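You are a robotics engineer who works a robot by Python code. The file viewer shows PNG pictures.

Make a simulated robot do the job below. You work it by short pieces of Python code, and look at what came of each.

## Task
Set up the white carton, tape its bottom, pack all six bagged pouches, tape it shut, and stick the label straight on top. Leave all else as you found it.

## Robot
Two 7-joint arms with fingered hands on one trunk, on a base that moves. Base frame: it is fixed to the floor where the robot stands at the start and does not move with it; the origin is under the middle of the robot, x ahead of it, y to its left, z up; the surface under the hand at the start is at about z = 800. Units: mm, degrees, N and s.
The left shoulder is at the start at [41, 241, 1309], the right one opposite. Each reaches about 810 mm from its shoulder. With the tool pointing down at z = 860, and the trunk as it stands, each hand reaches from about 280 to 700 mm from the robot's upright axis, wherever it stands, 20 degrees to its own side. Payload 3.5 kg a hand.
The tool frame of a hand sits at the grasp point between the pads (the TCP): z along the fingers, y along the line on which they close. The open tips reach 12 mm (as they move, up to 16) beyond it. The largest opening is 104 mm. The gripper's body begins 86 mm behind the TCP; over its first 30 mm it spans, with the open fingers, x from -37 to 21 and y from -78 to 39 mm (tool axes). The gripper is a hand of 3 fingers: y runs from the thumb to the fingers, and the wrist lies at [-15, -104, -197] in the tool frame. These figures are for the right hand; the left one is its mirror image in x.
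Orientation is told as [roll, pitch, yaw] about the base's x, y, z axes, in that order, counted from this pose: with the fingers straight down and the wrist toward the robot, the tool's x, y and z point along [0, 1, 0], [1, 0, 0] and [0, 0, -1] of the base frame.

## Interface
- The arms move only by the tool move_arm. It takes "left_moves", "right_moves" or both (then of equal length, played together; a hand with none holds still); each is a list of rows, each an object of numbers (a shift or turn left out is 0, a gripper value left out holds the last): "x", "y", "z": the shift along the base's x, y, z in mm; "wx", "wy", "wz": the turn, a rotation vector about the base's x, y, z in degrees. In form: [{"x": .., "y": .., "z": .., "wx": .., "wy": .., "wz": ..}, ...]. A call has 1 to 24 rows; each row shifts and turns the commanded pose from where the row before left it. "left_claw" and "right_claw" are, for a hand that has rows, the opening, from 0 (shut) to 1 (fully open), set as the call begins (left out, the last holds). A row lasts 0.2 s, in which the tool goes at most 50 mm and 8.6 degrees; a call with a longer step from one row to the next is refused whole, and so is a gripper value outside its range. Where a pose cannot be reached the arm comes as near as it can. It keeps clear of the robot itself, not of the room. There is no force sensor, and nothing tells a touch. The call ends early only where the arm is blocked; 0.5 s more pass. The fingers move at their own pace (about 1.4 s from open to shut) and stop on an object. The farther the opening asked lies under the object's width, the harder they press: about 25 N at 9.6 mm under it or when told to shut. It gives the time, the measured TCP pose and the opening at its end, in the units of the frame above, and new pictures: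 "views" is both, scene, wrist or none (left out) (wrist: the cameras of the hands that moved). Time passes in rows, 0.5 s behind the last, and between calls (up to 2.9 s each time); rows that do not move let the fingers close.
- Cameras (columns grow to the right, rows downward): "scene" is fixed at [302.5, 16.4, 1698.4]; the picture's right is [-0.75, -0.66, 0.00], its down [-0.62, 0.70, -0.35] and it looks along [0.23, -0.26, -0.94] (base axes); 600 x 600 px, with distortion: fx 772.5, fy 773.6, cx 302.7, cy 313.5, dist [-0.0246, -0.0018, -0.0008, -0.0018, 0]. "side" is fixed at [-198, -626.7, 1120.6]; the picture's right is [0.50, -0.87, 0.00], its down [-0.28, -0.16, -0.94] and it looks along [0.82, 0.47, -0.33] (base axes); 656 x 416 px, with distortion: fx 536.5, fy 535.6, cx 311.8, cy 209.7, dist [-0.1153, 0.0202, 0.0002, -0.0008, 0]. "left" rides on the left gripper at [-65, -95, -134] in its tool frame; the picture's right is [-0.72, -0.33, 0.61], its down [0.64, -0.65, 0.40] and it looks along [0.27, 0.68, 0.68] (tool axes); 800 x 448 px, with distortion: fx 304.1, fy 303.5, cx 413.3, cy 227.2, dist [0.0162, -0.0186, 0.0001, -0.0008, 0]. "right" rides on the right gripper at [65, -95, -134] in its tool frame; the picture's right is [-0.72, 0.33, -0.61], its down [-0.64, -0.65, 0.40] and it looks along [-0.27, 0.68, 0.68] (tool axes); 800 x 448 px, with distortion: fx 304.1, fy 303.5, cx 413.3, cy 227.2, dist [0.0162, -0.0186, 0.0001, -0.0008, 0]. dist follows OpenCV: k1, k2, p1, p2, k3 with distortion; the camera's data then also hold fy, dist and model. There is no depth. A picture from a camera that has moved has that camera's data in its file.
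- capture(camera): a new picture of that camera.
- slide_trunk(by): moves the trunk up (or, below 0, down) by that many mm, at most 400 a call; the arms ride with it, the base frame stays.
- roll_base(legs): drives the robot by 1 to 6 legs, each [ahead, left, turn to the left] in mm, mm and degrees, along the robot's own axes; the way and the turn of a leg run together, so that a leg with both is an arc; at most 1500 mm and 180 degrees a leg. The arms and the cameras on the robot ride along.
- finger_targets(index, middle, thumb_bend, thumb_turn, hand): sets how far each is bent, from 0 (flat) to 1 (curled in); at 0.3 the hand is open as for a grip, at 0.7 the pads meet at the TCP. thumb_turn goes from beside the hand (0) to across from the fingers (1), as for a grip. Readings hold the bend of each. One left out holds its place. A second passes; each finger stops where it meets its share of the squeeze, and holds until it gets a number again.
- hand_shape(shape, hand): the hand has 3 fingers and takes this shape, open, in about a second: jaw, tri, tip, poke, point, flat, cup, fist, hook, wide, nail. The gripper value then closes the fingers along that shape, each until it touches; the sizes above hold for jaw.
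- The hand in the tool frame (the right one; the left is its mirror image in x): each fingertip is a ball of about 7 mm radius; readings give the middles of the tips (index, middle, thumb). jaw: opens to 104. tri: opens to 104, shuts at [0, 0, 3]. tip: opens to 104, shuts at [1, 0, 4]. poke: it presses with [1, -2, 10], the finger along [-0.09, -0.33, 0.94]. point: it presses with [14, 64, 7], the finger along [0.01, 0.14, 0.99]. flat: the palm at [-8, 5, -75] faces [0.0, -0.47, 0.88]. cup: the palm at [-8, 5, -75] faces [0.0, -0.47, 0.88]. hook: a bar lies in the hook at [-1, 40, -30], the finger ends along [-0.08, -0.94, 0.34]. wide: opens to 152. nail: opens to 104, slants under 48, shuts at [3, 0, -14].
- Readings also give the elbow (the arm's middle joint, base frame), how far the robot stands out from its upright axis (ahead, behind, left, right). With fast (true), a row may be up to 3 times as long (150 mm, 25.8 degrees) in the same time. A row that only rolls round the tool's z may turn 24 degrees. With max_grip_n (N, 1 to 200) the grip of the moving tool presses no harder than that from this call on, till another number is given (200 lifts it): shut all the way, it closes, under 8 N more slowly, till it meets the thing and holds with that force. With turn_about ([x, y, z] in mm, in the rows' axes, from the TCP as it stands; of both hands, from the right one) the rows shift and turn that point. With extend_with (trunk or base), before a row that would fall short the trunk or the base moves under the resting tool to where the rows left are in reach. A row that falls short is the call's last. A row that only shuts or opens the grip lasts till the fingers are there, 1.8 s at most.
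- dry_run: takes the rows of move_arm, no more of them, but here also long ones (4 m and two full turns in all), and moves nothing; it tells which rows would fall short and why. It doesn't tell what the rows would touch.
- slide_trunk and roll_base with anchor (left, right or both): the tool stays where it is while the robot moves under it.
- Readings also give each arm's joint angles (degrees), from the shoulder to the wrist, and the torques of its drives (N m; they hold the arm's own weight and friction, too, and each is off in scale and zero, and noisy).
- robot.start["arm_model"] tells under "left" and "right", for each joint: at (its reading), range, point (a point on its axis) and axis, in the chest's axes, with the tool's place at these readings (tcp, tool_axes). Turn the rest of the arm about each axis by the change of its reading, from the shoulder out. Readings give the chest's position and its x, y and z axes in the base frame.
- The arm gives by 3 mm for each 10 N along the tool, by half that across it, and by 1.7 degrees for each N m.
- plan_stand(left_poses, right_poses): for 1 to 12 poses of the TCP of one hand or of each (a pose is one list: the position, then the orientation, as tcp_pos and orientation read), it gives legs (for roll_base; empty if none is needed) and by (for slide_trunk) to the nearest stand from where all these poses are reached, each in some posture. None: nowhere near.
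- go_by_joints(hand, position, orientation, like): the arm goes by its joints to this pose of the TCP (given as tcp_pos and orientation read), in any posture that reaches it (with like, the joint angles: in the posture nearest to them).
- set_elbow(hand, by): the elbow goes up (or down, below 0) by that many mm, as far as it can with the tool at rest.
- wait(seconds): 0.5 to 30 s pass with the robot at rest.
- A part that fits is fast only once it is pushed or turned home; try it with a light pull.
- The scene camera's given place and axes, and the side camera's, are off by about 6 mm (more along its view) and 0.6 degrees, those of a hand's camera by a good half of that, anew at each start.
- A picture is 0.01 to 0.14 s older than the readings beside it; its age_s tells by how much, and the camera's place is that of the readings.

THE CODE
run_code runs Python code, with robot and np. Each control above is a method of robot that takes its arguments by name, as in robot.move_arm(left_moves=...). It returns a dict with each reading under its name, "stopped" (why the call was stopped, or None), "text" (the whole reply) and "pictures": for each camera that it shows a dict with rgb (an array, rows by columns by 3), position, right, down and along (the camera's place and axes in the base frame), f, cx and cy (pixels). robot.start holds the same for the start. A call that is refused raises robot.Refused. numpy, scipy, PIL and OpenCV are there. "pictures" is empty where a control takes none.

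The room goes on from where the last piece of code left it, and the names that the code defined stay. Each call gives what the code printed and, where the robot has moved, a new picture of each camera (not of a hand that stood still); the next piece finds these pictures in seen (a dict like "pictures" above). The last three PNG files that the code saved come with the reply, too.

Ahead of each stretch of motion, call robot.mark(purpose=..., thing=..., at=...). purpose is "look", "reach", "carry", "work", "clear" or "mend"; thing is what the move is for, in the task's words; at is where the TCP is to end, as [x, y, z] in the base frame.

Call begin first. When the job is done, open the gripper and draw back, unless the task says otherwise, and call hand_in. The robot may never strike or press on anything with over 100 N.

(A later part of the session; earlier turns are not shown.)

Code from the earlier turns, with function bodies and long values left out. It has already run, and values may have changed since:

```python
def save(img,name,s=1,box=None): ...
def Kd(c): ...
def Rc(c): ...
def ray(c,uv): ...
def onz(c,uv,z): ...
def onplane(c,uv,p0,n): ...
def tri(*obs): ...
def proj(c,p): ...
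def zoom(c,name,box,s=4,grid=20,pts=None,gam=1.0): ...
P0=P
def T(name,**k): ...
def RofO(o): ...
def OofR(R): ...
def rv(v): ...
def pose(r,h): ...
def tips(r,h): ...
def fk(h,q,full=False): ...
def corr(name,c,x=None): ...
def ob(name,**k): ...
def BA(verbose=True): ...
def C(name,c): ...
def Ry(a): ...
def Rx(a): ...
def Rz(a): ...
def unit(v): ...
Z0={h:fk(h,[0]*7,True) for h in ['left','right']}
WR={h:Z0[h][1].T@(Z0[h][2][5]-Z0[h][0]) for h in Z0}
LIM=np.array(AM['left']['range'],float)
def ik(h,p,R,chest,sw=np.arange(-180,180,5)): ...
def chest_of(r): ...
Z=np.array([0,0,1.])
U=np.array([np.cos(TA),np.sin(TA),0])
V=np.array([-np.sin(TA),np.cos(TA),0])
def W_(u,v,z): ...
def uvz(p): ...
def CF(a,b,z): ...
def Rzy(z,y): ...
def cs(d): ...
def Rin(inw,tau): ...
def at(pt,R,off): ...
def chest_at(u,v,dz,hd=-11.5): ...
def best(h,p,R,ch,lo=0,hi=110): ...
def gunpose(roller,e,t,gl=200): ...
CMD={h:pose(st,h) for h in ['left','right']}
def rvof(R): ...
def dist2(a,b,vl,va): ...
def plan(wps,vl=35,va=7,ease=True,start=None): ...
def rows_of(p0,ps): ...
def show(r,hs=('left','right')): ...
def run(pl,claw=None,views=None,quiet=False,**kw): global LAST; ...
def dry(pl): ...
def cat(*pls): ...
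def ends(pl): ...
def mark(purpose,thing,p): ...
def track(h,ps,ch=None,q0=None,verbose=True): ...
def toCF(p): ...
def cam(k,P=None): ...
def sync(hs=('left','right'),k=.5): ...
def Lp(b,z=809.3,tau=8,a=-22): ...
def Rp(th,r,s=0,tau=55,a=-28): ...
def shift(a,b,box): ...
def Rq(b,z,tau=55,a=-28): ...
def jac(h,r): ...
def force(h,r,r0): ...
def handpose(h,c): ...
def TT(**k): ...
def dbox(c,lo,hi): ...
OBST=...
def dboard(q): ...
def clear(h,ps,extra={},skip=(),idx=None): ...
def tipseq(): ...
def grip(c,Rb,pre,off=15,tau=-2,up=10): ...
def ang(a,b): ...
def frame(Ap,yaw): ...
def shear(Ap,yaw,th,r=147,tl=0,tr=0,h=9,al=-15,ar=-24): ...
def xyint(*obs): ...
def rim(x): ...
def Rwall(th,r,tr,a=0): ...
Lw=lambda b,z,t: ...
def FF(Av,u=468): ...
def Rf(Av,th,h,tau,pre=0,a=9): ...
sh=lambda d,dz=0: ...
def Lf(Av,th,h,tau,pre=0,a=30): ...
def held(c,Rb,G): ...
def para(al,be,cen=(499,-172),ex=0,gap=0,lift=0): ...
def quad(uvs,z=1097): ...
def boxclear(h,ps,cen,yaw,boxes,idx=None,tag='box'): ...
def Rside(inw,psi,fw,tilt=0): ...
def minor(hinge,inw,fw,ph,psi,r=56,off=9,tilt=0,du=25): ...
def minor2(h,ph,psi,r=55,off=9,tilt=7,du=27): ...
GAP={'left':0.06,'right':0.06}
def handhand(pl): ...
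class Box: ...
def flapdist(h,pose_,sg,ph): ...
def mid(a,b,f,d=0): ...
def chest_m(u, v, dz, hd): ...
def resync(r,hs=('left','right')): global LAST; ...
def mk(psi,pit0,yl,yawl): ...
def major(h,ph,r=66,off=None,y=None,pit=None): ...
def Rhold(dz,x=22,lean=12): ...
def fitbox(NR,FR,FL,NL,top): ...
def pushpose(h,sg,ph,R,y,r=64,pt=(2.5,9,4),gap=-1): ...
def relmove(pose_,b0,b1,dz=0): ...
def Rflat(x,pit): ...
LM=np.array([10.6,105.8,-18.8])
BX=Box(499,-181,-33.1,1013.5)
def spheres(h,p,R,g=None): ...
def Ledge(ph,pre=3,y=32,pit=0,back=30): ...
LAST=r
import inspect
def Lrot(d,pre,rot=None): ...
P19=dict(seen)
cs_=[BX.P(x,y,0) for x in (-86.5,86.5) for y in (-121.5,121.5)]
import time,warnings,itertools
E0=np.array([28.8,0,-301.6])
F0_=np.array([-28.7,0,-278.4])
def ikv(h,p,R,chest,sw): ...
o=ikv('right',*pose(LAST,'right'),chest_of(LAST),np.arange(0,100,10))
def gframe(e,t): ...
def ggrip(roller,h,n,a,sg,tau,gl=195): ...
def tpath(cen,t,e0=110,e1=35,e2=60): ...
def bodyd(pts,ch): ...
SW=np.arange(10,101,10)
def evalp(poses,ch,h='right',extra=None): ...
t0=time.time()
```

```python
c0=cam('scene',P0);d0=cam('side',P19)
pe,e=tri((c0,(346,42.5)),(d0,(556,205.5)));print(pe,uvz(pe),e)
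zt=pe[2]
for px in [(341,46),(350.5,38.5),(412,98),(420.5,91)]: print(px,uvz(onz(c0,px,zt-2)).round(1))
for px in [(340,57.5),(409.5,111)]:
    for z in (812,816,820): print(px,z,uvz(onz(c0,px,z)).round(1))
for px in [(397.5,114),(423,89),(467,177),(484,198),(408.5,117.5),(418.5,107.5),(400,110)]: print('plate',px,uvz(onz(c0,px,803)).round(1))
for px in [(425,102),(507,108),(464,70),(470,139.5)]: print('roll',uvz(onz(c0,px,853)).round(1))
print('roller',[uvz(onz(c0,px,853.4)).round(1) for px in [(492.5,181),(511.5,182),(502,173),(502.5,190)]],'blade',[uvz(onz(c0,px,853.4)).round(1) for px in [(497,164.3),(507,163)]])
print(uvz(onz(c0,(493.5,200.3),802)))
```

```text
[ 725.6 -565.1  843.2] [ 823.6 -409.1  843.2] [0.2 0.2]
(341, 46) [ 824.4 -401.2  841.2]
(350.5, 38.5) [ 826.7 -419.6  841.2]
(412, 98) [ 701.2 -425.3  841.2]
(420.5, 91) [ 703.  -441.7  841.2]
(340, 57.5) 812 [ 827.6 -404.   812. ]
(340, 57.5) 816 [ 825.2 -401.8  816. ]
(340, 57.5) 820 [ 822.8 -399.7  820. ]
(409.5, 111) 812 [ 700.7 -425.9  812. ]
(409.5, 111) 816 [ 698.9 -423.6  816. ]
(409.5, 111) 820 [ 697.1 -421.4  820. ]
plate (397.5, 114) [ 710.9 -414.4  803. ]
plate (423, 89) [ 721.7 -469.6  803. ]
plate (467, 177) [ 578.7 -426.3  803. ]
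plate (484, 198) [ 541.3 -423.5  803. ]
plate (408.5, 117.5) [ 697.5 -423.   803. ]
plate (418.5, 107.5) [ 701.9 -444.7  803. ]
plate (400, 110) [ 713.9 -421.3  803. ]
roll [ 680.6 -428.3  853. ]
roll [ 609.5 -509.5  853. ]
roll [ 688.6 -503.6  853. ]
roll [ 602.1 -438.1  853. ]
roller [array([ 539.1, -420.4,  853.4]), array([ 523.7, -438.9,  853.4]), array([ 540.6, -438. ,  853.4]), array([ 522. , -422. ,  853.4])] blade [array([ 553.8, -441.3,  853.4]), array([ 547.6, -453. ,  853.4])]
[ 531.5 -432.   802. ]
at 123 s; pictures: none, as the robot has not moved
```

```python
cS=cam('scene',P19);cD=cam('side',P19)
NR,e1=tri((cS,(528.5,306.5)),(cD,(311.5,133)));FR,e2=tri((cS,(465.5,158.5)),(cD,(433.5,121.5)));FL=onz(cS,(236.5,214.5),1009)
print([BX.loc(p).round(1) for p in (NR,FR,FL)],e1,e2)
c=(NR+FL)/2;print(uvz(c));BXo=BX
BX=fitbox(NR,FR,FL,NR+FL-FR,1013.5)
TH=np.array(LAST['left_fingertips'][2]);Rl=CMD['left'][1];print(BX.loc(tips(LAST,'left')[2]))
def Lth(ph,pre,dpit,r=76,y=-1):
    c,s=cs(ph);pt=BX.P(-85+r*s-9.3*c,y,-1.5+r*c+9.3*s-pre)
    return at(pt,rv(BX.y*dpit)@Rl,TH)
print(Lth(47,6,0)[0]-CMD['left'][0])
wl=[Lth(55,6,-1),Lth(64,6,-3),Lth(73,6,-5),Lth(82,6,-7),Lth(90,7,-8)]
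handhand({'left':wl,'right':[CMD['right']]*len(wl)})
for p,R in wl: print([BX.loc(p+R@np.array(t)).round() for t in LAST['left_fingertips']])
c_,r_=spheres('left',*wl[-1]);print(np.c_[BX.loc(c_).round(),(BX.loc(c_)[:,2]-r_).round()])
print([flapdist('right',CMD['right'],-1,ph) for ph in (50,60,70,80,90)])
```

```text
[array([ -89.6, -125.3,   -2.4]), array([  82.7, -122.3,   -3.8]), array([ 80.2, 123.5,  -4.5])] [0.4 0.4] [0.8 0.8]
[ 494.3 -180.1 1010.1]
box [ 494.3 -180.1 1010.1] -32.3 angle 89.6 [[ -86.6 -123.2   -2.4]
 [  85.8 -122.5   -3.8]
 [  86.6  123.2   -4.5]
 [ -85.8  122.5   -3.1]]
[-33.4   0.2  57.2]
[-3.6  2.2  1. ]
hand-hand [15, 10, 7, 5, 4]
[array([20.,  3., 23.]), array([39., 16., 19.]), array([-28.,  -1.,  44.])]
[array([28.,  3., 15.]), array([47., 16., 11.]), array([-21.,  -1.,  34.])]
[array([34.,  3.,  7.]), array([53., 16.,  3.]), array([-15.,  -1.,  24.])]
[array([39.,  3., -3.]), array([58., 16., -6.]), array([-11.,  -1.,  12.])]
[array([ 41.,   3., -14.]), array([ 60.,  16., -16.]), array([-9., -1.,  1.])]
[[  41.    4.  -16.  -24.]
 [  61.   18.  -17.  -25.]
 [ -10.   -2.   -0.  -10.]
 [  23.   13.  -12.  -21.]
 [  44.   27.  -13.  -22.]
 [   1.   24.   -7.  -18.]
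 [  22.   38.   -8.  -19.]
 [ -17.   34.    0.  -10.]
 [   1.   49.   -1.  -11.]
 [ -31.   58.   25.    5.]
 [ -57.   74.   34.    8.]
 [ -85.   94.   41.    9.]
 [ -39.   17.    5.   -7.]
 [ -68.   43.   11.   -3.]
 [ -88.   73.   13.   -4.]
 [-110.  113.   52.    8.]
 [-159.  141.   92.   34.]
 [-173.   54.   40.   15.]
 [-153.   79.   52.   38.]]
[(33, 5), (23, 5), (21, 5), (17, 3), (19, 0)]
at 123 s; pictures: none, as the robot has not moved
```

```python
wl=[Lth(53,6,-1,79,0),Lth(62,6,-3,79,-1),Lth(71,6,-6,79,-2),Lth(80,6,-8.5,78,-3),Lth(87,6,-10,78,-3),Lth(90,7,-11,78,-3)]
handhand({'left':wl,'right':[CMD['right']]*len(wl)})
mark('work','near long bottom flap of the white carton',wl[-1][0])
r=run({'left':wl});print([BX.loc(t).round(1) for t in tips(r,'left')],r['left_joint torques'])
```

```text
hand-hand [13, 10, 7, 8, 5, 6]
left uvz [ 485.2 -129.7  952.2] xyz [ 449.6 -223.8  952.2] err [-1.8 -0.7  4.4] [-1.1 -0.1  0. ] gap 95.8 q [71, -2, -92, 80, 32, -34, 46]
[array([42.8, -0.8, -4.2]), array([63.7, 16. , -6.1]), array([-9. , -3.6,  6.1])] [8.09, 0.22, 3.51, 0.47, -0.07, -0.84, -0.3]
at 126 s; pictures: scene, left, side
```

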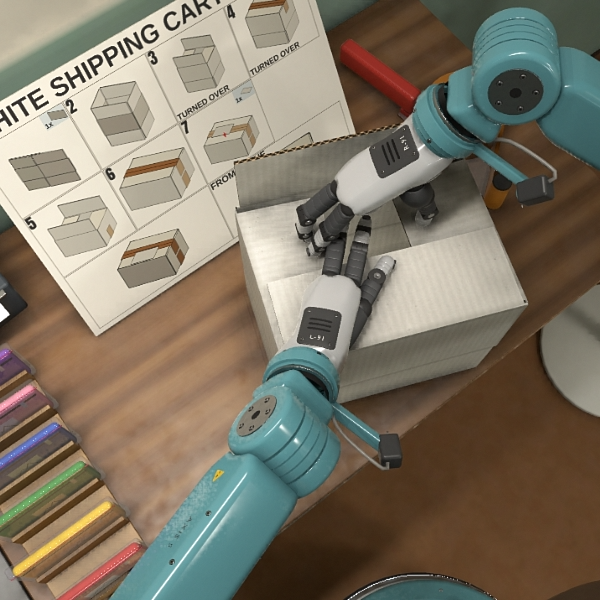

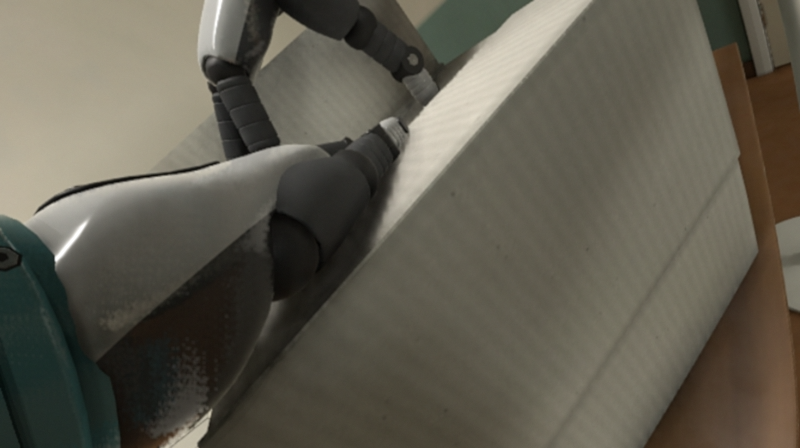

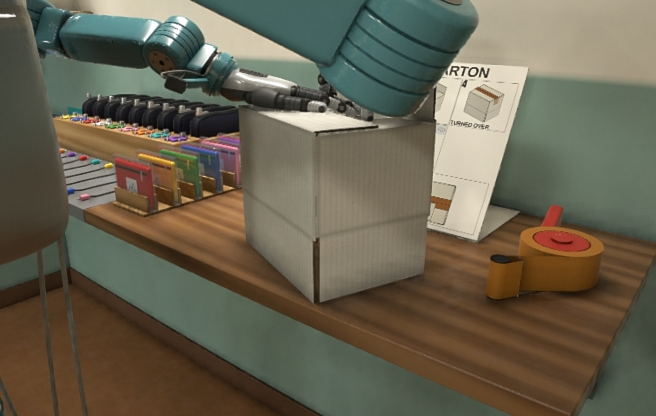

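```python
wl=[Lth(82,0,-10,78,-3),Lth(68,0,-7,78,-2),Lth(54,0,-5,79,-1),Lth(42,0,-4,80,0),Lth(33,-2,-4,81,0)]
handhand({'left':wl,'right':[CMD['right']]*len(wl)})
mark('clear','near long bottom flap of the white carton',wl[-1][0])
r=run({'left':wl});print([BX.loc(t).round(1) for t in tips(r,'left')],r['left_joint torques'])
c=robot.capture(camera='scene')['pictures']['scene'];cS=corr('scene',c)
zoom(cS,'a.png',(220,110,560,420),4,20,[BX.P(-85+85*cs(ph)[1],y,-1.5+85*cs(ph)[0]) for ph in (20,30,40,50,60,70) for y in (-119,119)],0.9)
```

```text
hand-hand [8, 9, 12, 10, 10]
left uvz [ 439.1 -108.4 1022.1] xyz [ 408.7 -193.8 1022.1] err [-2.4  0.2 -1.1] [-0.2  0.2  0.3] gap 95.8 q [80, 3, -88, 96, 46, -49, 48]
[array([-0.2,  3.8, 55.7]), array([19. , 17.8, 52.2]), array([-51.3,  -2.2,  71.6])] [11.3, 0.03, 7.55, 1.11, -0.21, 0.81, -0.04]
at 128 s; pictures: scene, left, side, a.png
```

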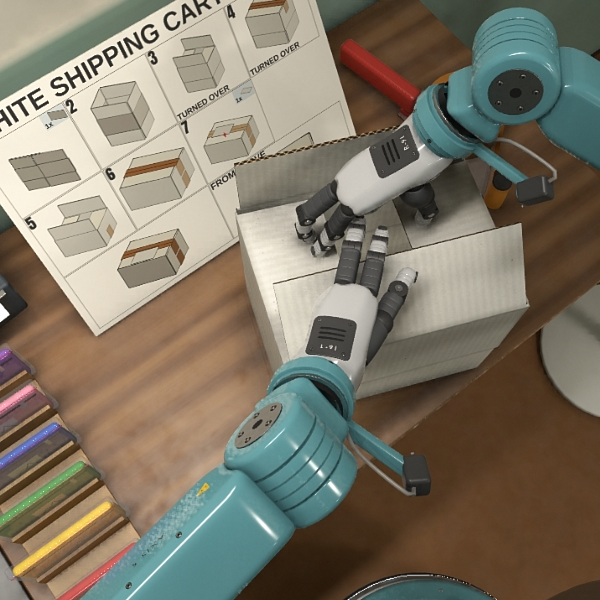

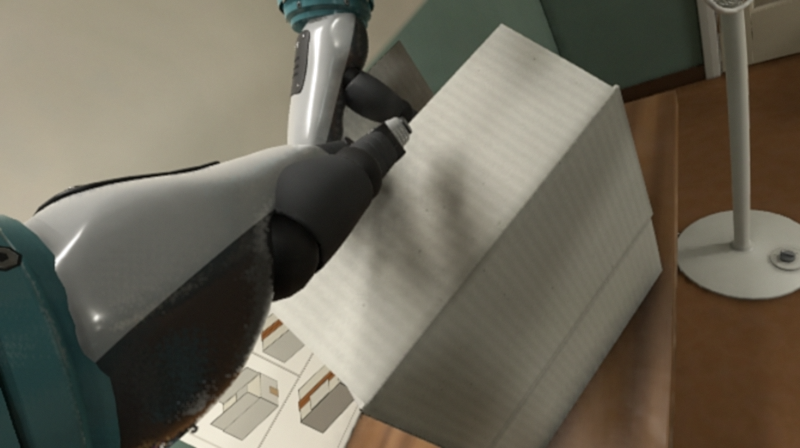

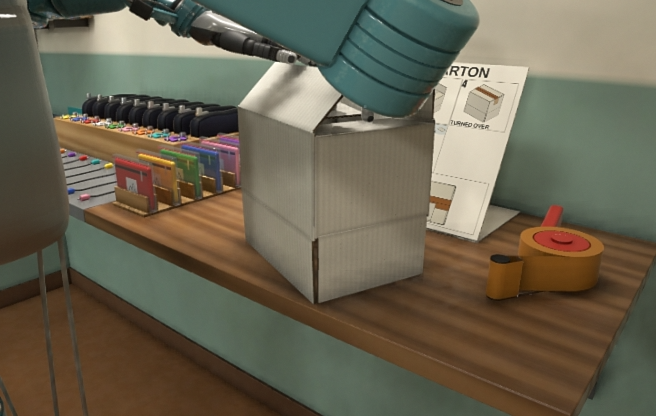

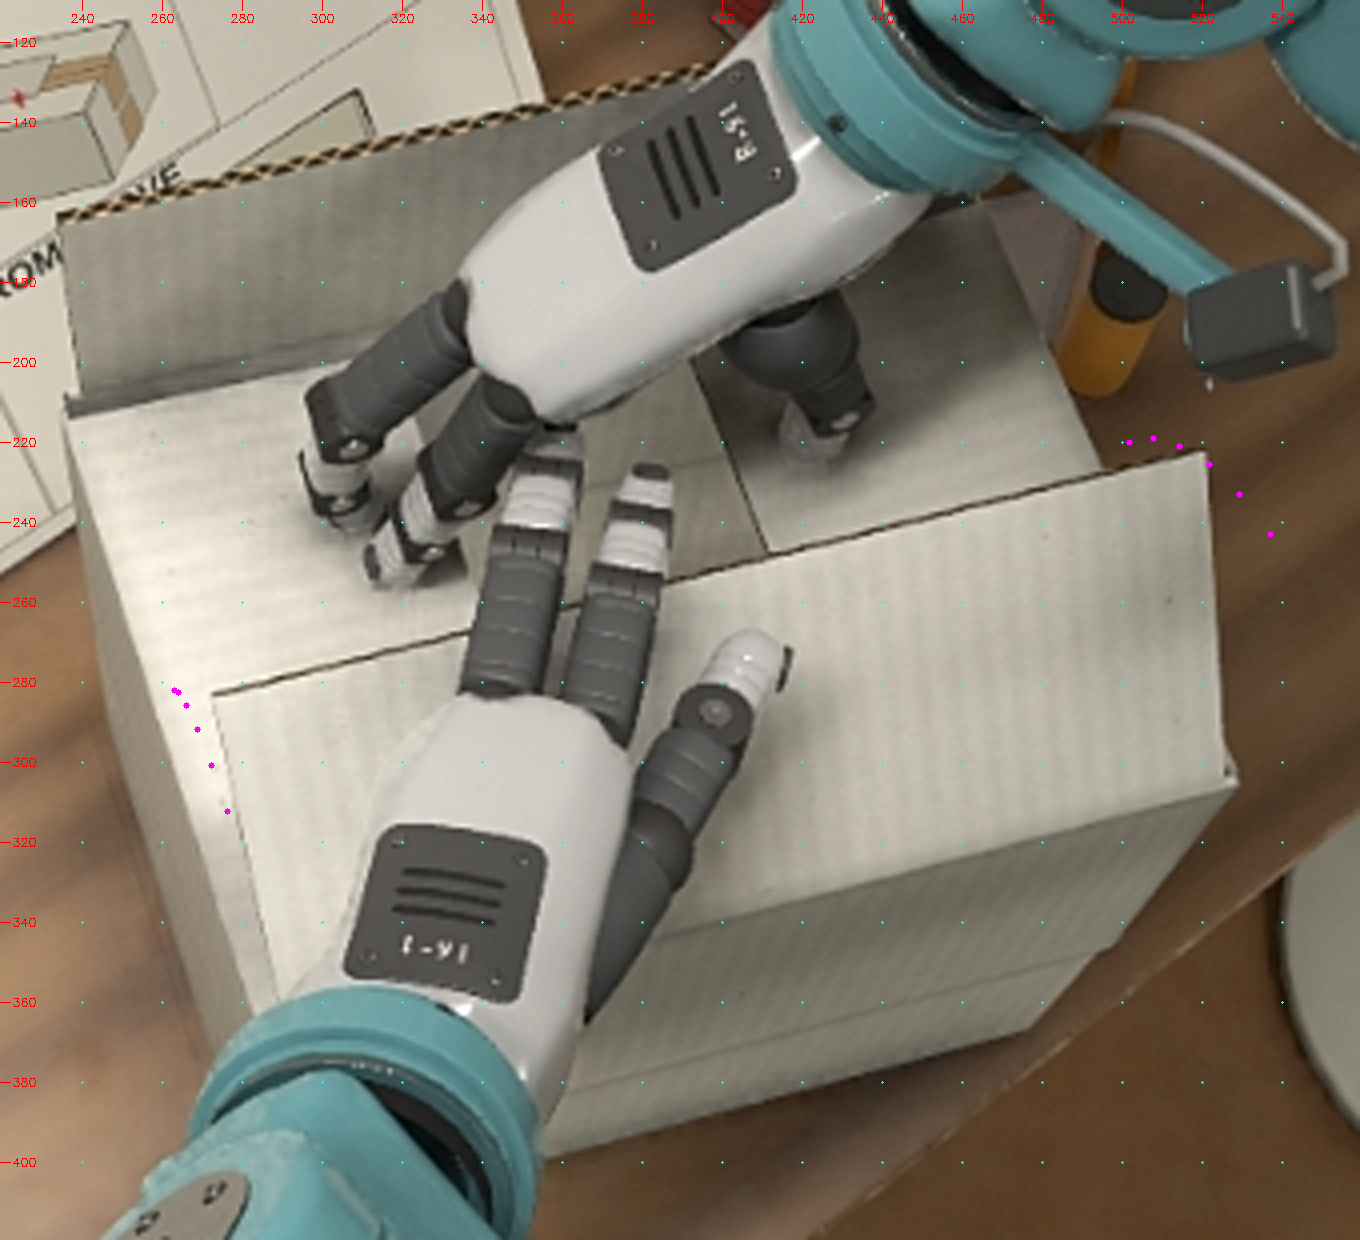

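```python
D_=lambda d:U*cs(d)[0]+V*cs(d)[1]
GH=D_(10.6);GN=D_(10.6-90);GRO=W_(531.5,-430,828)
def ggrip(roller,h,n,a,sg,tau,gl=195):
    c,s=cs(tau);return roller+h*gl+n*35,Rzy(-a*c+h*s,sg*n)
def gunsph(ro,h,n,a):
    L=[((0,0,k),13) for k in (-14,14)]+[((12,25,k),6) for k in (-22,22)]+[((x,35,0),18) for x in (180,210,240,275)]
    L+=[((104+36*cs(d)[0],60+36*cs(d)[1],k),19) for d in range(0,360,45) for k in (-9,9)]
    return np.array([ro+h*p[0]+n*p[1]+a*p[2] for p,_ in L]),np.array([r for _,r in L])
def tpath(cen,t,e0=105,e1=33,e2=60):
    P=lambda l,dz:cen+t*l+Z*dz
    return [(P(-137,-50),e0),(P(-130,8),e0-5),(P(-40,11),90),(P(60,11),65),(P(128,8),e1+5),(P(133,-60),e1),(P(140,-62),e2)]
def Hpose(cen,td,f,l,off,pit=4,dz=9): return at(cen+D_(td)*l+D_(td+90)*off+Z*dz,Rflat(D_(f),pit),TH)
for tau,gl in [(15,190),(25,195),(35,200)]:
    gp=ggrip(GRO,GH,GN,Z,1,tau,gl);GAP['right']=.5;print(tau,uvz(gp[0]),uvz(gp[0]+gp[1]@WR['right']));clear('right',[gp],skip=('gun',))
    c_,r_=spheres('right',*gp);q=c_-(GRO+GH*104+GN*60);dr=np.hypot(np.maximum(np.hypot(q[:,0],q[:,1])-54,0),np.maximum(q[:,2]-27,0))-r_;print('roll',dr.min().round(),dr.argmin())
    b=[]
    for u,v,hd,dz in itertools.product((50,100,150),(-250,-200,-150,-100,-50),(-30,-15,0,15),(-50,-100,-150)):
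        s,_=evalp([gp],chest_m(u,v,dz,hd-11.5));b.append((round(s),u,v,hd,dz))
    b.sort(reverse=True);print(b[:6],[x for x in b if x[1]<=100][:4],[x for x in b if x[4]==-50][:3])
GAP['right']=1.
for td,(cu,cv) in itertools.product((135,150,165),((490,-170),(490,-100),(490,-40))):
    t=D_(td);out=[]
    for top in (1013.5,928):
        cen=W_(cu,cv,top);ps=[];ex=[];gb=99
        for ro,e in tpath(cen,t):
            h,n,a=gframe(e,t);ps.append(ggrip(ro,h,n,a,1,25));ex.append(np.array([ro+h*293+n*35]));c_,r_=gunsph(ro,h,n,a);gb=min(gb,(dboard(uvz(c_))-r_).min())
        H=[Hpose(cen,td,td+90+32,95,-12),Hpose(cen,td,td+90+45,95,-70,12)]
        b=[]
        for u,v,hd,dz in itertools.product((-150,-100,-50,0,50),(-250,-175,-100,-25,50,125),(-30,-15,0,15),(-50,-150)):
            ch=chest_m(u,v,dz,hd-11.5);s2,_=evalp(H,ch,'left')
            if s2<0: continue
            s,_=evalp(ps,ch,extra=ex);b.append((round(min(s,s2)),round(s),round(s2),u,v,hd,dz))
        b.sort(reverse=True);print(td,cu,cv,top,'board',round(gb),b[:3])
```

```text
15 [ 724.7 -429.5  828. ] [ 640.9 -338.9 1014.7]
right clear {'table': (12, 0, 1), 'board': (15, 0, 17)}
roll 6.0 6
[(40, 100, -50, 0, -100), (40, 50, -50, 15, -100), (39, 150, -50, 0, -50), (39, 150, -50, -15, -100), (39, 100, -50, 15, -50), (39, 50, -50, 15, -150)] [(40, 100, -50, 0, -100), (40, 50, -50, 15, -100), (39, 100, -50, 15, -50), (39, 50, -50, 15, -150)] [(39, 150, -50, 0, -50), (39, 100, -50, 15, -50), (34, 150, -50, 15, -50)]
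25 [ 729.6 -428.5  828. ] [ 615.  -343.7 1000.4]
right clear {'table': (11, 0, 1), 'board': (34, 0, 17)}
roll 5.0 6
[(43, 100, -50, 15, -50), (43, 50, -100, 15, -50), (42, 50, -50, 15, -50), (41, 150, -50, 0, -50), (41, 150, -50, -15, -100), (41, 50, -50, 15, -100)] [(43, 100, -50, 15, -50), (43, 50, -100, 15, -50), (42, 50, -50, 15, -50), (41, 50, -50, 15, -100)] [(43, 100, -50, 15, -50), (43, 50, -100, 15, -50), (42, 50, -50, 15, -50)]
35 [ 734.5 -427.6  828. ] [ 591.9 -348.   981. ]
right clear {'table': (9, 0, 1), 'board': (45, 0, 12)}
roll 5.0 6
[(50, 100, -50, 15, -50), (49, 50, -50, 15, -50), (49, 50, -100, 15, -50), (48, 150, -50, 15, -50), (48, 150, -50, 0, -50), (47, 50, -50, 15, -100)] [(50, 100, -50, 15, -50), (49, 50, -50, 15, -50), (49, 50, -100, 15, -50), (47, 50, -50, 15, -100)] [(50, 100, -50, 15, -50), (49, 50, -50, 15, -50), (49, 50, -100, 15, -50)]
135 490 -170 1013.5 board 99 [(32, 32, 58, -50, -25, -15, -50), (24, 24, 59, -50, -100, -15, -50), (19, 25, 19, -50, -100, 0, -50)]
135 490 -170 928 board 59 [(26, 26, 48, 0, 50, -15, -50), (25, 25, 54, -50, -25, -15, -150), (23, 23, 49, -100, -100, -15, -150)]
135 490 -100 1013.5 board 99 [(31, 31, 58, -50, 50, -15, -50), (24, 24, 59, -50, -25, -15, -50), (19, 23, 19, -50, -100, 0, -50)]
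135 490 -100 928 board 59 [(25, 25, 54, -50, 50, -15, -150), (24, 24, 48, 0, 125, -15, -50), (23, 23, 49, -100, -25, -15, -150)]
135 490 -40 1013.5 board 99 [(30, 30, 55, -50, 125, -15, -50), (26, 26, 60, -50, 50, -15, -50), (20, 26, 20, -50, -25, 0, -50)]
135 490 -40 928 board 59 [(24, 24, 54, -50, 125, -15, -150), (23, 23, 49, -100, 50, -15, -150), (18, 18, 55, -50, 50, -15, -150)]
150 490 -170 1013.5 board 69 [(23, 23, 58, -50, -250, 0, -50), (22, 22, 58, -50, -175, 0, -50), (21, 21, 50, -50, -100, 0, -50)]
150 490 -170 928 board 26 [(30, 30, 57, -100, -175, 0, -150), (23, 23, 49, -100, -100, 0, -150), (22, 22, 49, -100, -250, 0, -150)]
150 490 -100 1013.5 board 69 [(24, 24, 59, -50, -175, 0, -50), (23, 23, 57, -50, -100, 0, -50), (21, 21, 50, -50, -25, 0, -50)]
150 490 -100 928 board 26 [(31, 31, 57, -100, -100, 0, -150), (23, 23, 50, -100, -175, 0, -150), (23, 23, 26, -50, -250, 15, -150)]
150 490 -40 1013.5 board 69 [(24, 24, 54, -50, -25, 0, -50), (23, 23, 61, -50, -100, 0, -50), (20, 23, 20, -50, -100, 15, -50)]
150 490 -40 928 board 26 [(29, 29, 57, -100, -25, 0, -150), (26, 26, 52, -100, -100, 0, -150), (22, 22, 33, -50, 50, -15, -150)]
165 490 -170 1013.5 board 48 [(18, 18, 39, -100, -175, 15, -50), (16, 16, 30, -100, -100, 15, -50), (14, 14, 47, -50, -175, 15, -50)]
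165 490 -170 928 board 6 [(26, 26, 43, -50, -175, 15, -50), (19, 19, 48, -100, -250, 15, -150), (15, 15, 43, -50, -250, 15, -50)]
165 490 -100 1013.5 board 48 [(32, 32, 57, -50, -250, 15, -50), (22, 22, 50, -50, -175, 15, -50), (18, 18, 38, -100, -100, 15, -50)]
165 490 -100 928 board 6 [(26, 26, 56, -50, -250, 15, -150), (26, 26, 42, -50, -100, 15, -50), (22, 22, 47, -100, -175, 15, -150)]
165 490 -40 1013.5 board 48 [(30, 30, 58, -50, -175, 15, -50), (20, 20, 50, -50, -100, 15, -50), (18, 18, 49, -100, -175, 15, -150)]
165 490 -40 928 board 6 [(27, 27, 59, -50, -250, 15, -150), (24, 24, 53, -50, -175, 15, -150), (24, 24, 33, -50, -100, 0, -150)]
at 128 s; pictures: none, as the robot has not moved
```

```python
gp=ggrip(GRO,GH,GN,Z,1,28,197);res=[];t0=time.time()
stands=[(0,0,11.5)]+list(itertools.product((-40,0,40),(-250,-200,-150,-100,-50,0),(-10,0,10,20)))
pk={s:max((round(evalp([gp],chest_m(s[0],s[1],dz,s[2]-11.5))[0]),dz) for dz in (-50,-100,-150,-200)) for s in stands}
for td,cu,cv in itertools.product((140,150,160),(490,510),(-170,-120,-70,-20)):
    t=D_(td);S={}
    for top in (1013.5,928):
        cen=W_(cu,cv,top);ps=[];ex=[];gb=99
        for ro,e in tpath(cen,t):
            h,n,a=gframe(e,t);ps.append(ggrip(ro,h,n,a,1,28,197));ex.append(np.array([ro+h*293+n*35]));c_,r_=gunsph(ro,h,n,a);gb=min(gb,(dboard(uvz(c_))-r_).min())
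        H=[Hpose(cen,td,td+90+32,95,-12),Hpose(cen,td,td+90+45,95,-70,12)]
        for s in stands:
            if pk[s][0]<12: continue
            b=[]
            for dz in ((0,-50,-100) if top>1000 else (-50,-100,-150)):
                ch=chest_m(s[0],s[1],dz,s[2]-11.5);b.append((round(min(evalp(H,ch,'left')[0],evalp(ps,ch,extra=ex)[0])),dz))
            S.setdefault(s,[]).append(max(b))
    b=sorted([(min(pk[s][0],v[0][0],v[1][0]),s,pk[s],v) for s,v in S.items()],reverse=True)
    print(td,cu,cv,'board',round(gb),b[:2],'| here',S.get(stands[0]))
print(pk[stands[0]],time.time()-t0)
```

```text
140 490 -170 board 47 [(21, (-40, -250, 10), (26, -200), [(21, -100), (22, -150)]), (20, (0, 0, 0), (30, -200), [(20, 0), (23, -50)])] | here [(2, -50), (6, -100)]
140 490 -120 board 47 [(22, (-40, -200, 10), (33, -200), [(22, -100), (22, -150)]), (17, (-40, -150, 10), (37, -200), [(18, -100), (17, -150)])] | here [(7, 0), (6, -50)]
140 490 -70 board 47 [(22, (-40, -150, 10), (37, -200), [(22, -100), (22, -150)]), (17, (-40, -100, 10), (38, -200), [(18, -100), (17, -150)])] | here [(1, 0), (2, -50)]
140 490 -20 board 47 [(22, (-40, -100, 10), (38, -200), [(22, -100), (22, -150)]), (17, (-40, -50, 10), (34, -200), [(18, -100), (17, -150)])] | here [(1, 0), (1, -50)]
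140 510 -170 board 30 [(22, (0, -50, 0), (35, -200), [(22, 0), (22, -50)]), (19, (0, -250, 10), (29, -150), [(20, -50), (19, -100)])] | here [(5, -50), (7, -100)]
140 510 -120 board 30 [(22, (0, 0, 0), (30, -200), [(22, 0), (22, -50)]), (19, (0, -200, 10), (31, -150), [(20, -50), (19, -100)])] | here [(7, -50), (11, -100)]
140 510 -70 board 30 [(19, (0, -150, 10), (35, -150), [(20, -50), (19, -100)]), (16, (-40, -50, 10), (34, -200), [(16, -100), (18, -150)])] | here [(9, -50), (9, -100)]
140 510 -20 board 30 [(19, (0, -100, 10), (40, -150), [(20, -50), (19, -100)]), (16, (-40, 0, 10), (27, -200), [(16, -100), (18, -150)])] | here [(9, -50), (8, -100)]
150 490 -170 board 26 [(24, (-40, -250, 10), (26, -200), [(24, -50), (24, -100)]), (22, (-40, -150, 10), (37, -200), [(25, 0), (22, -50)])] | here [(7, 0), (5, -50)]
150 490 -120 board 26 [(24, (-40, -200, 10), (33, -200), [(25, -50), (24, -100)]), (22, (-40, -100, 10), (38, -200), [(25, 0), (22, -50)])] | here [(13, 0), (11, -50)]
150 490 -70 board 26 [(24, (-40, -150, 10), (37, -200), [(25, -50), (24, -100)]), (22, (-40, -50, 10), (34, -200), [(25, 0), (22, -50)])] | here [(7, 0), (7, -50)]
150 490 -20 board 26 [(24, (-40, -100, 10), (38, -200), [(25, -50), (24, -100)]), (22, (-40, 0, 10), (27, -200), [(25, 0), (22, -50)])] | here [(1, 0), (1, -50)]
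150 510 -170 board 9 [(27, (-40, -200, 10), (33, -200), [(27, -50), (30, -100)]), (26, (-40, -250, 10), (26, -200), [(26, -50), (26, -100)])] | here [(16, 0), (16, -50)]
150 510 -120 board 9 [(27, (-40, -150, 10), (37, -200), [(27, -50), (30, -100)]), (26, (-40, -200, 10), (33, -200), [(26, -50), (27, -150)])] | here [(16, 0), (21, -50)]
150 510 -70 board 9 [(27, (-40, -100, 10), (38, -200), [(27, -50), (30, -100)]), (26, (-40, -150, 10), (37, -200), [(26, -50), (28, -150)])] | here [(18, 0), (19, -50)]
150 510 -20 board 9 [(27, (-40, -50, 10), (34, -200), [(27, -50), (30, -100)]), (26, (-40, -100, 10), (38, -200), [(26, -50), (28, -150)])] | here [(13, 0), (13, -50)]
160 490 -170 board 11 [(26, (-40, -150, 10), (37, -200), [(26, 0), (27, -50)]), (25, (-40, -200, 10), (33, -200), [(26, 0), (25, -50)])] | here [(-8, 0), (-10, -50)]
160 490 -120 board 11 [(27, (-40, -250, 20), (32, -150), [(27, -50), (29, -100)]), (26, (-40, -100, 10), (38, -200), [(26, 0), (27, -50)])] | here [(-9, 0), (-11, -50)]
160 490 -70 board 11 [(29, (-40, -200, 10), (33, -200), [(29, -50), (29, -100)]), (27, (-40, -200, 20), (34, -150), [(27, -50), (29, -100)])] | here [(-3, 0), (-6, -50)]
160 490 -20 board 11 [(29, (-40, -150, 10), (37, -200), [(29, -50), (29, -100)]), (27, (-40, -150, 20), (38, -150), [(27, -50), (29, -100)])] | here [(8, 0), (6, -50)]
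160 510 -170 board -6 [(25, (-40, -200, 10), (33, -200), [(25, -50), (27, -100)]), (23, (-40, -250, 10), (26, -200), [(24, -50), (23, -100)])] | here [(4, 0), (2, -50)]
160 510 -120 board -6 [(31, (-40, -200, 10), (33, -200), [(31, -50), (32, -100)]), (26, (-40, -250, 10), (26, -200), [(26, -100), (31, -150)])] | here [(3, 0), (1, -50)]
160 510 -70 board -6 [(31, (-40, -150, 10), (37, -200), [(31, -50), (32, -100)]), (29, (-40, -200, 10), (33, -200), [(29, -100), (33, -150)])] | here [(8, 0), (6, -50)]
160 510 -20 board -6 [(31, (-40, -100, 10), (38, -200), [(31, -50), (32, -100)]), (29, (-40, -150, 10), (37, -200), [(29, -100), (33, -150)])] | here [(19, 0), (17, -50)]
(44, -200) 96.08130979537964
at 128 s; pictures: none, as the robot has not moved
```

```python
cS=cam('scene');
NR=onz(cS,(529,305.5),1011);FL=onz(cS,(235.8,213.5),1009);FR=onz(cS,(465,157.5),1009.7)
BX=fitbox(NR,FR,FL,NR+FL-FR,1013.5)
print([BX.loc(onz(cS,px,1097)).round(1) for px in [(234,163),(300,148),(395,126)]])
TD=150;BT=Box(508,-130,TD-90-11.5,1013.5)   # target pose: y along the taping direction, x toward the left flap
DB=W_(-40,-130,0)
def Lfold(B,ph,pre=0,f=TD+122,l=90,r=76,pit=4,gap=0):
    c,s=cs(ph);pt=B.P(85-r*s+(9.3+gap)*c,l,-1.5+r*c+(9.3+gap)*s-pre);return at(pt,Rflat(D_(f),pit),TH)
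for pit in (4,-5,-12):
    p,R=Lfold(BT,-3,pit=pit,r=72);print(pit,[BT.loc(p+R@np.array(t)).round() for t in LAST['left_fingertips']],flapdist.__name__)
Lw=Lfold(BT,-3,pit=-10,gap=45,r=80);Lw=(Lw[0]-DB,Lw[1]);print(uvz(Lw[0]),evalp([Lw],chest_of(LAST),'left'))
L1=(CMD['left'][0]+Z*40-BX.x*30+BX.y*15,CMD['left'][1]);L2=mid(L1,Lw,.45,Z*25)
Rp=lambda x,z,yaw:(BX.P(x,0,z),rv(Z*yaw)@Rzy(-Z,BX.y))
wl=[L1,L2,Lw];wr=[Rp(27,42,0),Rp(40,108,-25),Rp(88,112,-90)]
pl=plan({'left':wl,'right':wr});handhand(pl);print(len(pl['left']))
print([flapdist('right',p,1,-3)[0] for p in pl['right']],[flapdist('right',p,-1,44)[0] for p in pl['right']],[flapdist('left',p,-1,44)[0] for p in pl['left']],[flapdist('left',p,1,-3)[0] for p in pl['left']])
clear('left',pl['left']);clear('right',pl['right']);track('left',pl['left']);track('right',pl['right'])
```

```text
box [ 495.1 -180.6 1010. ] -32.3 angle 89.0 [[ -87.1 -123.7   -2.5]
 [  85.3 -121.9   -3.8]
 [  87.1  123.7   -4.5]
 [ -85.3  121.9   -3.2]]
[array([ 90.4, 118.1,  83.5]), array([89.3, 56.4, 83.5]), array([ 88.3, -34.6,  83.5])]
4 [array([74., 43., 64.]), array([76., 19., 65.]), array([97., 91., 69.])] flapdist
-5 [array([74., 43., 71.]), array([76., 19., 74.]), array([97., 91., 69.])] flapdist
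-12 [array([74., 43., 77.]), array([77., 19., 81.]), array([97., 91., 69.])] flapdist
[ 579.7  186.2 1015.7] (-99, None)
hand-hand [13, 17, 27, 41, 67, 95, 121, 148, 175, 202, 228, 254, 259, 261, 262, 262]
16
[35, 39, 33, 25, 19, 17, 14, 14, 16, 18, 23, 29, 36, 43, 50, 53] [34, 35, 37, 40, 47, 52, 51, 50, 50, 50, 51, 53, 55, 58, 62, 64] [7, 25, 30, 36, 41, 50, 65, 81, 99, 117, 133, 149, 163, 174, 183, 187] [72, 91, 99, 98, 93, 97, 105, 117, 130, 145, 159, 173, 185, 197, 206, 210]
left clear {}
right clear {}
left [(85, 27, 3), (85, 31, 5), (85, 35, 8), (85, 38, 16), (80, 44, 25), (75, 49, 23), (70, 49, 12), (65, 48, 10), (60, 46, 8), (55, 43, 8), (55, 42, 9), (55, 39, 11), (55, 24, 18), None, None, None] [ 76.  10. -54.  26. 126. -83. -90.]
right [(55, 34, 2), (55, 31, 4), (55, 31, 8), (55, 30, 7), (55, 29, 7), (55, 28, 6), (55, 27, 7), (55, 26, 7), (55, 23, 7), (55, 21, 6), (55, 17, 6), (55, 14, 6), (55, 10, 5), (55, 7, 5), (55, 3, 4), (55, 2, 2)] [  66.   46.  -38.  109.   39. -113.   63.]
at 128 s; pictures: none, as the robot has not moved
```

```python
def Bmid(f): 
    c0_=uvz(BX.P(0,0,0));c1_=uvz(BT.P(0,0,0));c=c0_+(c1_-c0_)*f;return Box(c[0],c[1],BX.yaw+(BT.yaw-BX.yaw)*f,1013.5)
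def Rpin(B,y,z,lean,x=88): return (B.P(x,y,z),rv(B.x*lean)@Rzy(-Z,B.x))
for y,lean in itertools.product((-40,0,40),(-30,-15,0,15,30)):
    ps=[Rpin(BX,y,108,lean),Rpin(BX,y,64,lean)]+[Rpin(Bmid(f),y,65,lean) for f in (.25,.5,.75,1)]+[Rpin(BT,y,108,lean)]
    print(y,lean,evalp(ps,chest_of(LAST)))
def Lfold(B,ph,pre=0,f=262,l=90,r=76,pit=4,gap=0,roll=0):
    c,s=cs(ph);pt=B.P(85-r*s+(9.3+gap)*c,l,-1.5+r*c+(9.3+gap)*s-pre);return at(pt,rv(D_(f)*roll)@Rflat(D_(f),pit),TH)
for f in (252,257,262,267):
    ps=[Lfold(BT,-3,f=f,gap=30,roll=24),Lfold(BT,-3,f=f,roll=24),Lfold(BT,45,f=f,roll=12),Lfold(BT,90,f=f)]
    print(f,[BT.loc(ps[1][0]+ps[1][1]@np.array(t)).round() for t in LAST['left_fingertips']],[BT.loc(ps[3][0]+ps[3][1]@np.array(t)).round() for t in LAST['left_fingertips']])
    for dz in (-50,-200): print('  ',dz,evalp(ps,chest_m(-40,-130,dz,-1.5),'left'))
```

```text
-40 -30 (np.float64(7.052414370055942), array([ 7.,  9., 21., 33., 34., 33., 33.]))
-40 -15 (np.float64(20.19132021775603), array([20., 22., 35., 37., 40., 42., 43.]))
-40 0 (np.float64(28.207146019897465), array([28., 29., 35., 41., 48., 54., 55.]))
-40 15 (np.float64(25.505062700414214), array([26., 26., 35., 46., 56., 50., 46.]))
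-40 30 (np.float64(23.882648257594383), array([24., 24., 37., 52., 50., 37., 36.]))
0 -30 (np.float64(5.86447741652205), array([ 6.,  8., 18., 28., 30., 26., 27.]))
0 -15 (np.float64(18.17215870647877), array([18., 21., 31., 36., 35., 35., 36.]))
0 0 (np.float64(32.61049897823705), array([33., 33., 35., 38., 41., 45., 46.]))
0 15 (np.float64(28.196246592203295), array([29., 28., 34., 42., 49., 52., 49.]))
0 30 (np.float64(25.296183671157962), array([25., 25., 35., 47., 55., 44., 42.]))
40 -30 (np.float64(5.367920994166198), array([ 5.,  8., 15., 24., 28., 20., 21.]))
40 -15 (np.float64(16.805570820436472), array([17., 19., 28., 36., 31., 28., 29.]))
40 0 (np.float64(30.43504284005745), array([30., 33., 37., 36., 36., 37., 38.]))
40 15 (np.float64(31.957522325326636), array([33., 32., 35., 39., 43., 47., 48.]))
40 30 (np.float64(27.82030335972695), array([28., 28., 35., 42., 50., 48., 45.]))
252 [array([60., 54., 80.]), array([53., 33., 89.]), array([98., 91., 72.])] [array([-29.,  54.,   2.]), array([-36.,  31.,   3.]), array([ 8., 92.,  7.])]
   -50 (-99, None)
   -200 (-99, None)
257 [array([63., 51., 80.]), array([58., 29., 89.]), array([98., 91., 72.])] [array([-26.,  51.,   2.]), array([-31.,  27.,   3.]), array([ 8., 92.,  7.])]
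   -50 (-99, None)
   -200 (np.float64(8.046902459461672), array([ 8., 23., 39., 40.]))
262 [array([67., 48., 80.]), array([63., 26., 89.]), array([98., 91., 72.])] [array([-23.,  48.,   2.]), array([-25.,  24.,   3.]), array([ 8., 92.,  7.])]
   -50 (-99, None)
   -200 (np.float64(21.00057089403026), array([21., 36., 49., 46.]))
267 [array([71., 45., 80.]), array([69., 23., 89.]), array([98., 91., 72.])] [array([-19.,  45.,   2.]), array([-19.,  21.,   3.]), array([ 8., 91.,  7.])]
   -50 (np.float64(3.185529091375156), array([ 3., 19., 31., 19.]))
   -200 (np.float64(34.39540317819247), array([34., 50., 53., 50.]))
at 128 s; pictures: none, as the robot has not moved
```

```python
Lw=(W_(500,150,1040),Rflat(D_(292),0));print(evalp([Lw],chest_of(LAST),'left'),uvz(Lw[0]+Lw[1]@LM),uvz(Lw[0]+Lw[1]@TH))
L2=mid(L1,Lw,.45,Z*25)
wl=[L1,L2,Lw];wr=[Rp(25,42,0),Rp(36,106,-25),Rpin(BX,-15,106,8,x=89)]
pl=plan({'left':wl,'right':wr});handhand(pl);print(len(pl['left']))
print([flapdist('right',p,1,-3)[0] for p in pl['right']],[flapdist('left',p,-1,44)[0] for p in pl['left']])
for f in (0,.25,.5,.75,1):
    B=Bmid(f);c_,r_=spheres('left',*Lw);print(round((dbox(B.loc(c_),(-92,-124,-213),(92,124,86))-r_).min()),end=' ')
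clear('left',pl['left']);dry(pl)
```

```text
(np.float64(56.26397071500406), array([56.])) [ 541.5   75.5 1106.3] [ 474.9  109.4 1109.5]
hand-hand [13, 15, 26, 45, 71, 97, 122, 147, 172, 198, 221, 226, 232, 237, 242, 243]
16
[36, 41, 35, 27, 20, 16, 12, 11, 13, 14, 19, 26, 34, 41, 49, 52] [5, 24, 33, 40, 46, 52, 60, 70, 82, 94, 105, 116, 124, 130, 133, 134]
118 112 76 62 85 left clear {}
every row is in reach
left fingertips at the last pose, as now bent (base frame): [[522.0, -26.0, 1106.0], [545.0, -33.0, 1106.0], [485.0, 13.0, 1108.0]]
right fingertips at the last pose, as now bent (base frame): [[565.0, -360.0, 1116.0], [561.0, -377.0, 1114.0], [470.0, -307.0, 1118.0]]
at 130 s; pictures: scene, side
```

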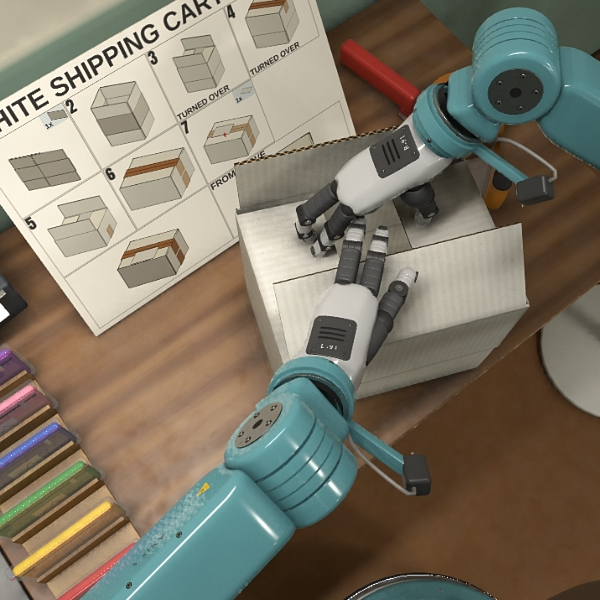

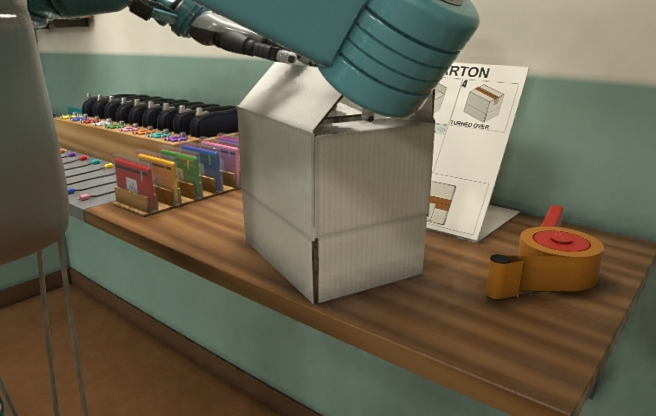

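```python
pa={h:pl[h][:4] for h in pl}
mark('clear','short bottom flaps of the white carton',pa['right'][-1][0])
r=run(pa,quiet=True)
pb=plan({'left':[L2,mid(L2,Lw,.8,Z*0),Lw],'right':[Rp(38,104,-25),Rpin(BX,-15,106,8,x=88),Rpin(BX,-15,64,8,x=88.5)]})
GAP['right']=.4
print([flapdist('right',p,1,-3)[0] for p in pb['right']])
mark('reach','upright long flap of the white carton',pb['right'][-1][0])
r=run(pb,claw={'right':.42})
```

```text
[30, 26, 21, 15, 11, 10, 11, 12, 15, 18, 22, 22, 17, 17]
left uvz [ 499.7  150.6 1040.1] xyz [ 519.7   48.  1040.1] err [-0.2  0.7  0.1] [-0.6  0.3  0.1] gap 95.8 q [69, 39, -69, 87, 119, -44, -56]
right uvz [ 573.2 -226.8 1077.5] xyz [ 516.5 -336.5 1077.5] err [ 0.5 -0.9  0. ] [ 0.1 -0.3 -0.1] gap 42.7 q [49, 50, -27, 115, 37, -102, 65]
at 135 s; pictures: scene, right, left, side
```

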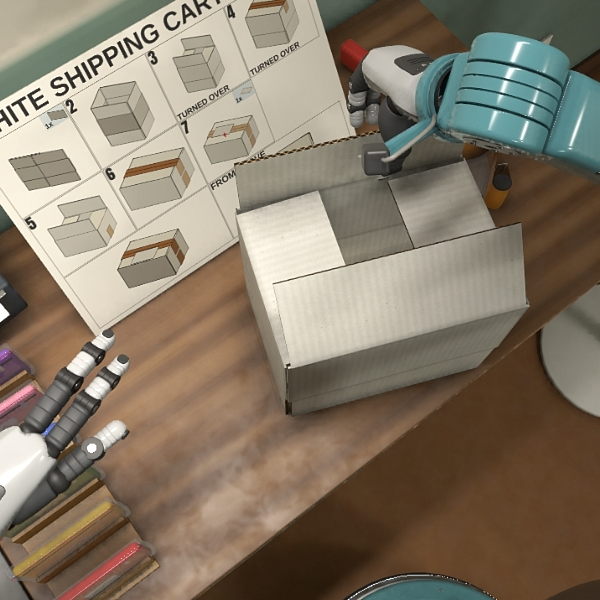

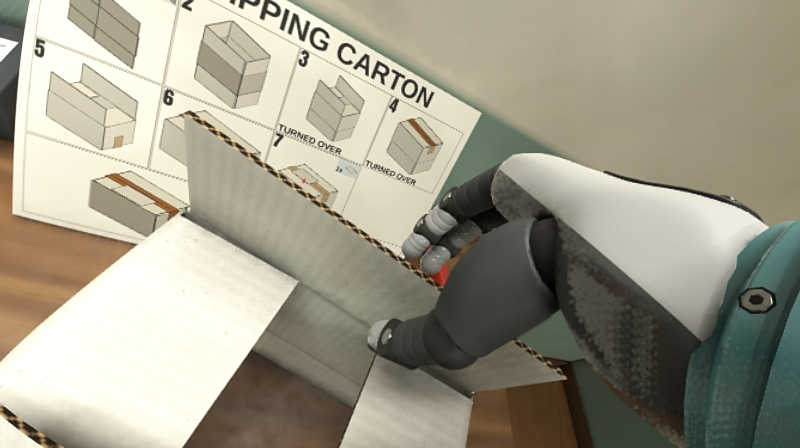

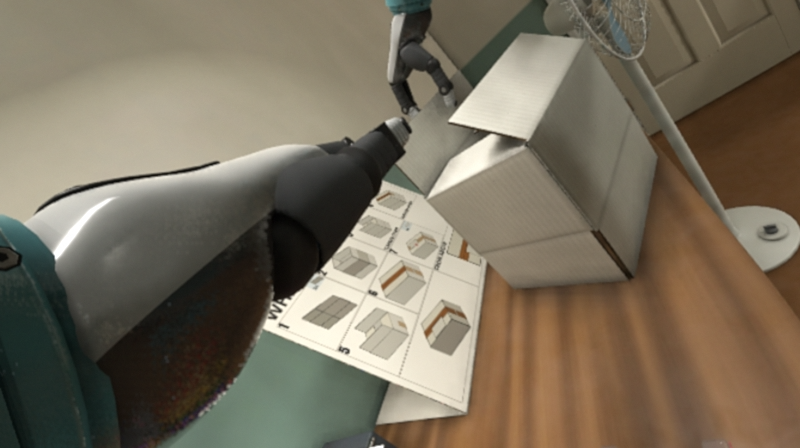

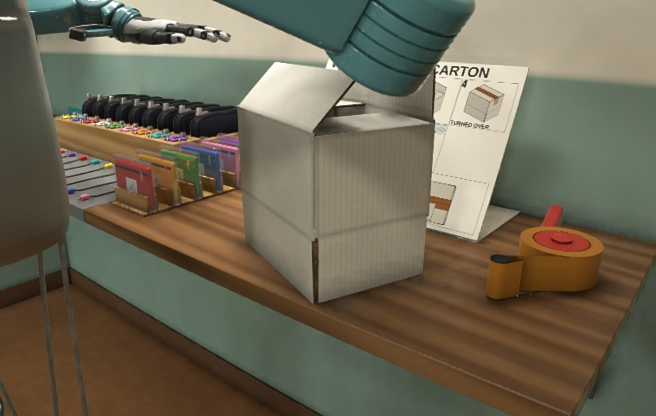

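```python
P20=dict(seen)
g0=CMD['right']
ps=[]
for f in (.2,.4,.6,.8,1):
    B=Bmid(f);p,R=Rpin(B,-15,65.5,8,x=88.5);ps.append((p,R))
pl=plan({'right':ps},vl=25,va=6);print(len(pl['right']));track('right',pl['right']);handhand({'right':pl['right'],'left':[CMD['left']]*len(pl['right'])})
mark('reach','upright long flap of the white carton',g0[0])
r=run({'right':[g0]},claw={'right':0},max_grip_n=18)
print(r['right_fingertips'],r['right_finger_gap'])
mark('carry','white carton',ps[-1][0])
r=run(pl)
```

```text
15
right [(55, 15, 2), (55, 19, 4), (55, 22, 4), (55, 24, 4), (55, 27, 5), (55, 29, 5), (55, 31, 5), (55, 33, 5), (55, 34, 5), (55, 35, 5), (55, 35, 5), (55, 35, 5), (55, 35, 5), (55, 35, 5), (55, 34, 2)] [ 68.  38. -44.  89.  80. -80.  -7.]
hand-hand [221, 218, 216, 214, 211, 210, 204, 189, 173, 156, 140, 124, 108, 92, 85]
right uvz [ 573.2 -226.5 1077.5] xyz [ 516.5 -336.2 1077.5] err [ 0.5 -0.6  0. ] [ 0.  -0.1 -0. ] gap 0.0 q [49, 50, -27, 115, 37, -102, 65]
[[3.9, 4.0, 3.6], [-10.5, 6.4, 3.9], [-1.2, -7.5, 3.3]] 0.0
right uvz [ 565.6  -59.9 1078.2] xyz [ 542.3 -171.5 1078.2] err [ 0.5  0.8 -0.8] [ 0.1  0.1 -0.3] gap 0.0 q [63, 33, -34, 89, 73, -87, -8]
at 141 s; pictures: scene, right, side
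```

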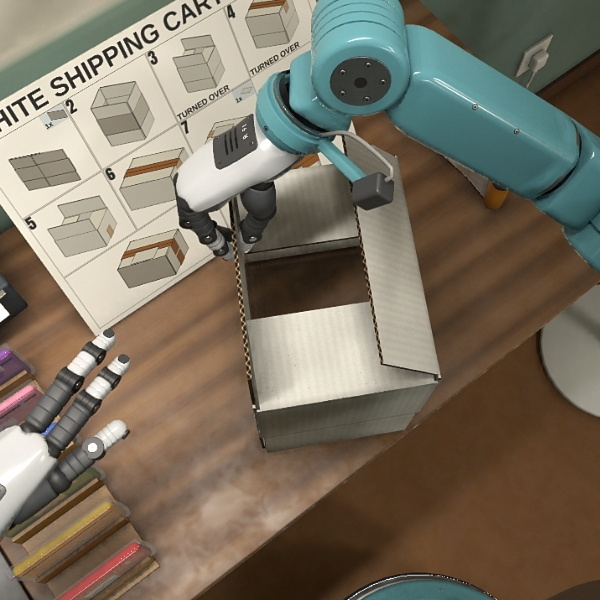

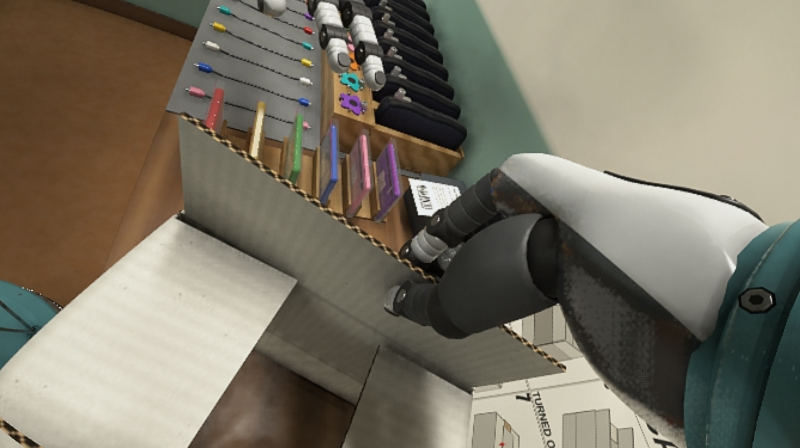

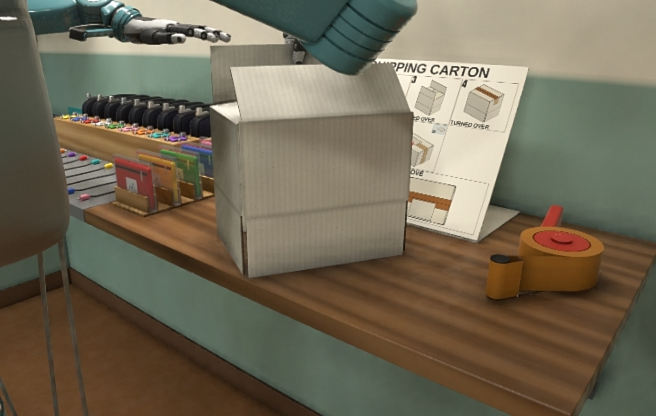

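```python
P21=dict(seen)
cs_=[BT.P(x,y,-3) for x in (-86.5,86.5) for y in (-122.5,122.5)]
zoom(cam('scene'),'a.png',(200,130,480,470),3.5,20,cs_,0.9)
zoom(cam('side'),'b.png',(195,30,435,300),4.5,20,cs_+[c-Z*209.5 for c in cs_],0.8)
```

```text
at 141 s; pictures: a.png, b.png
```

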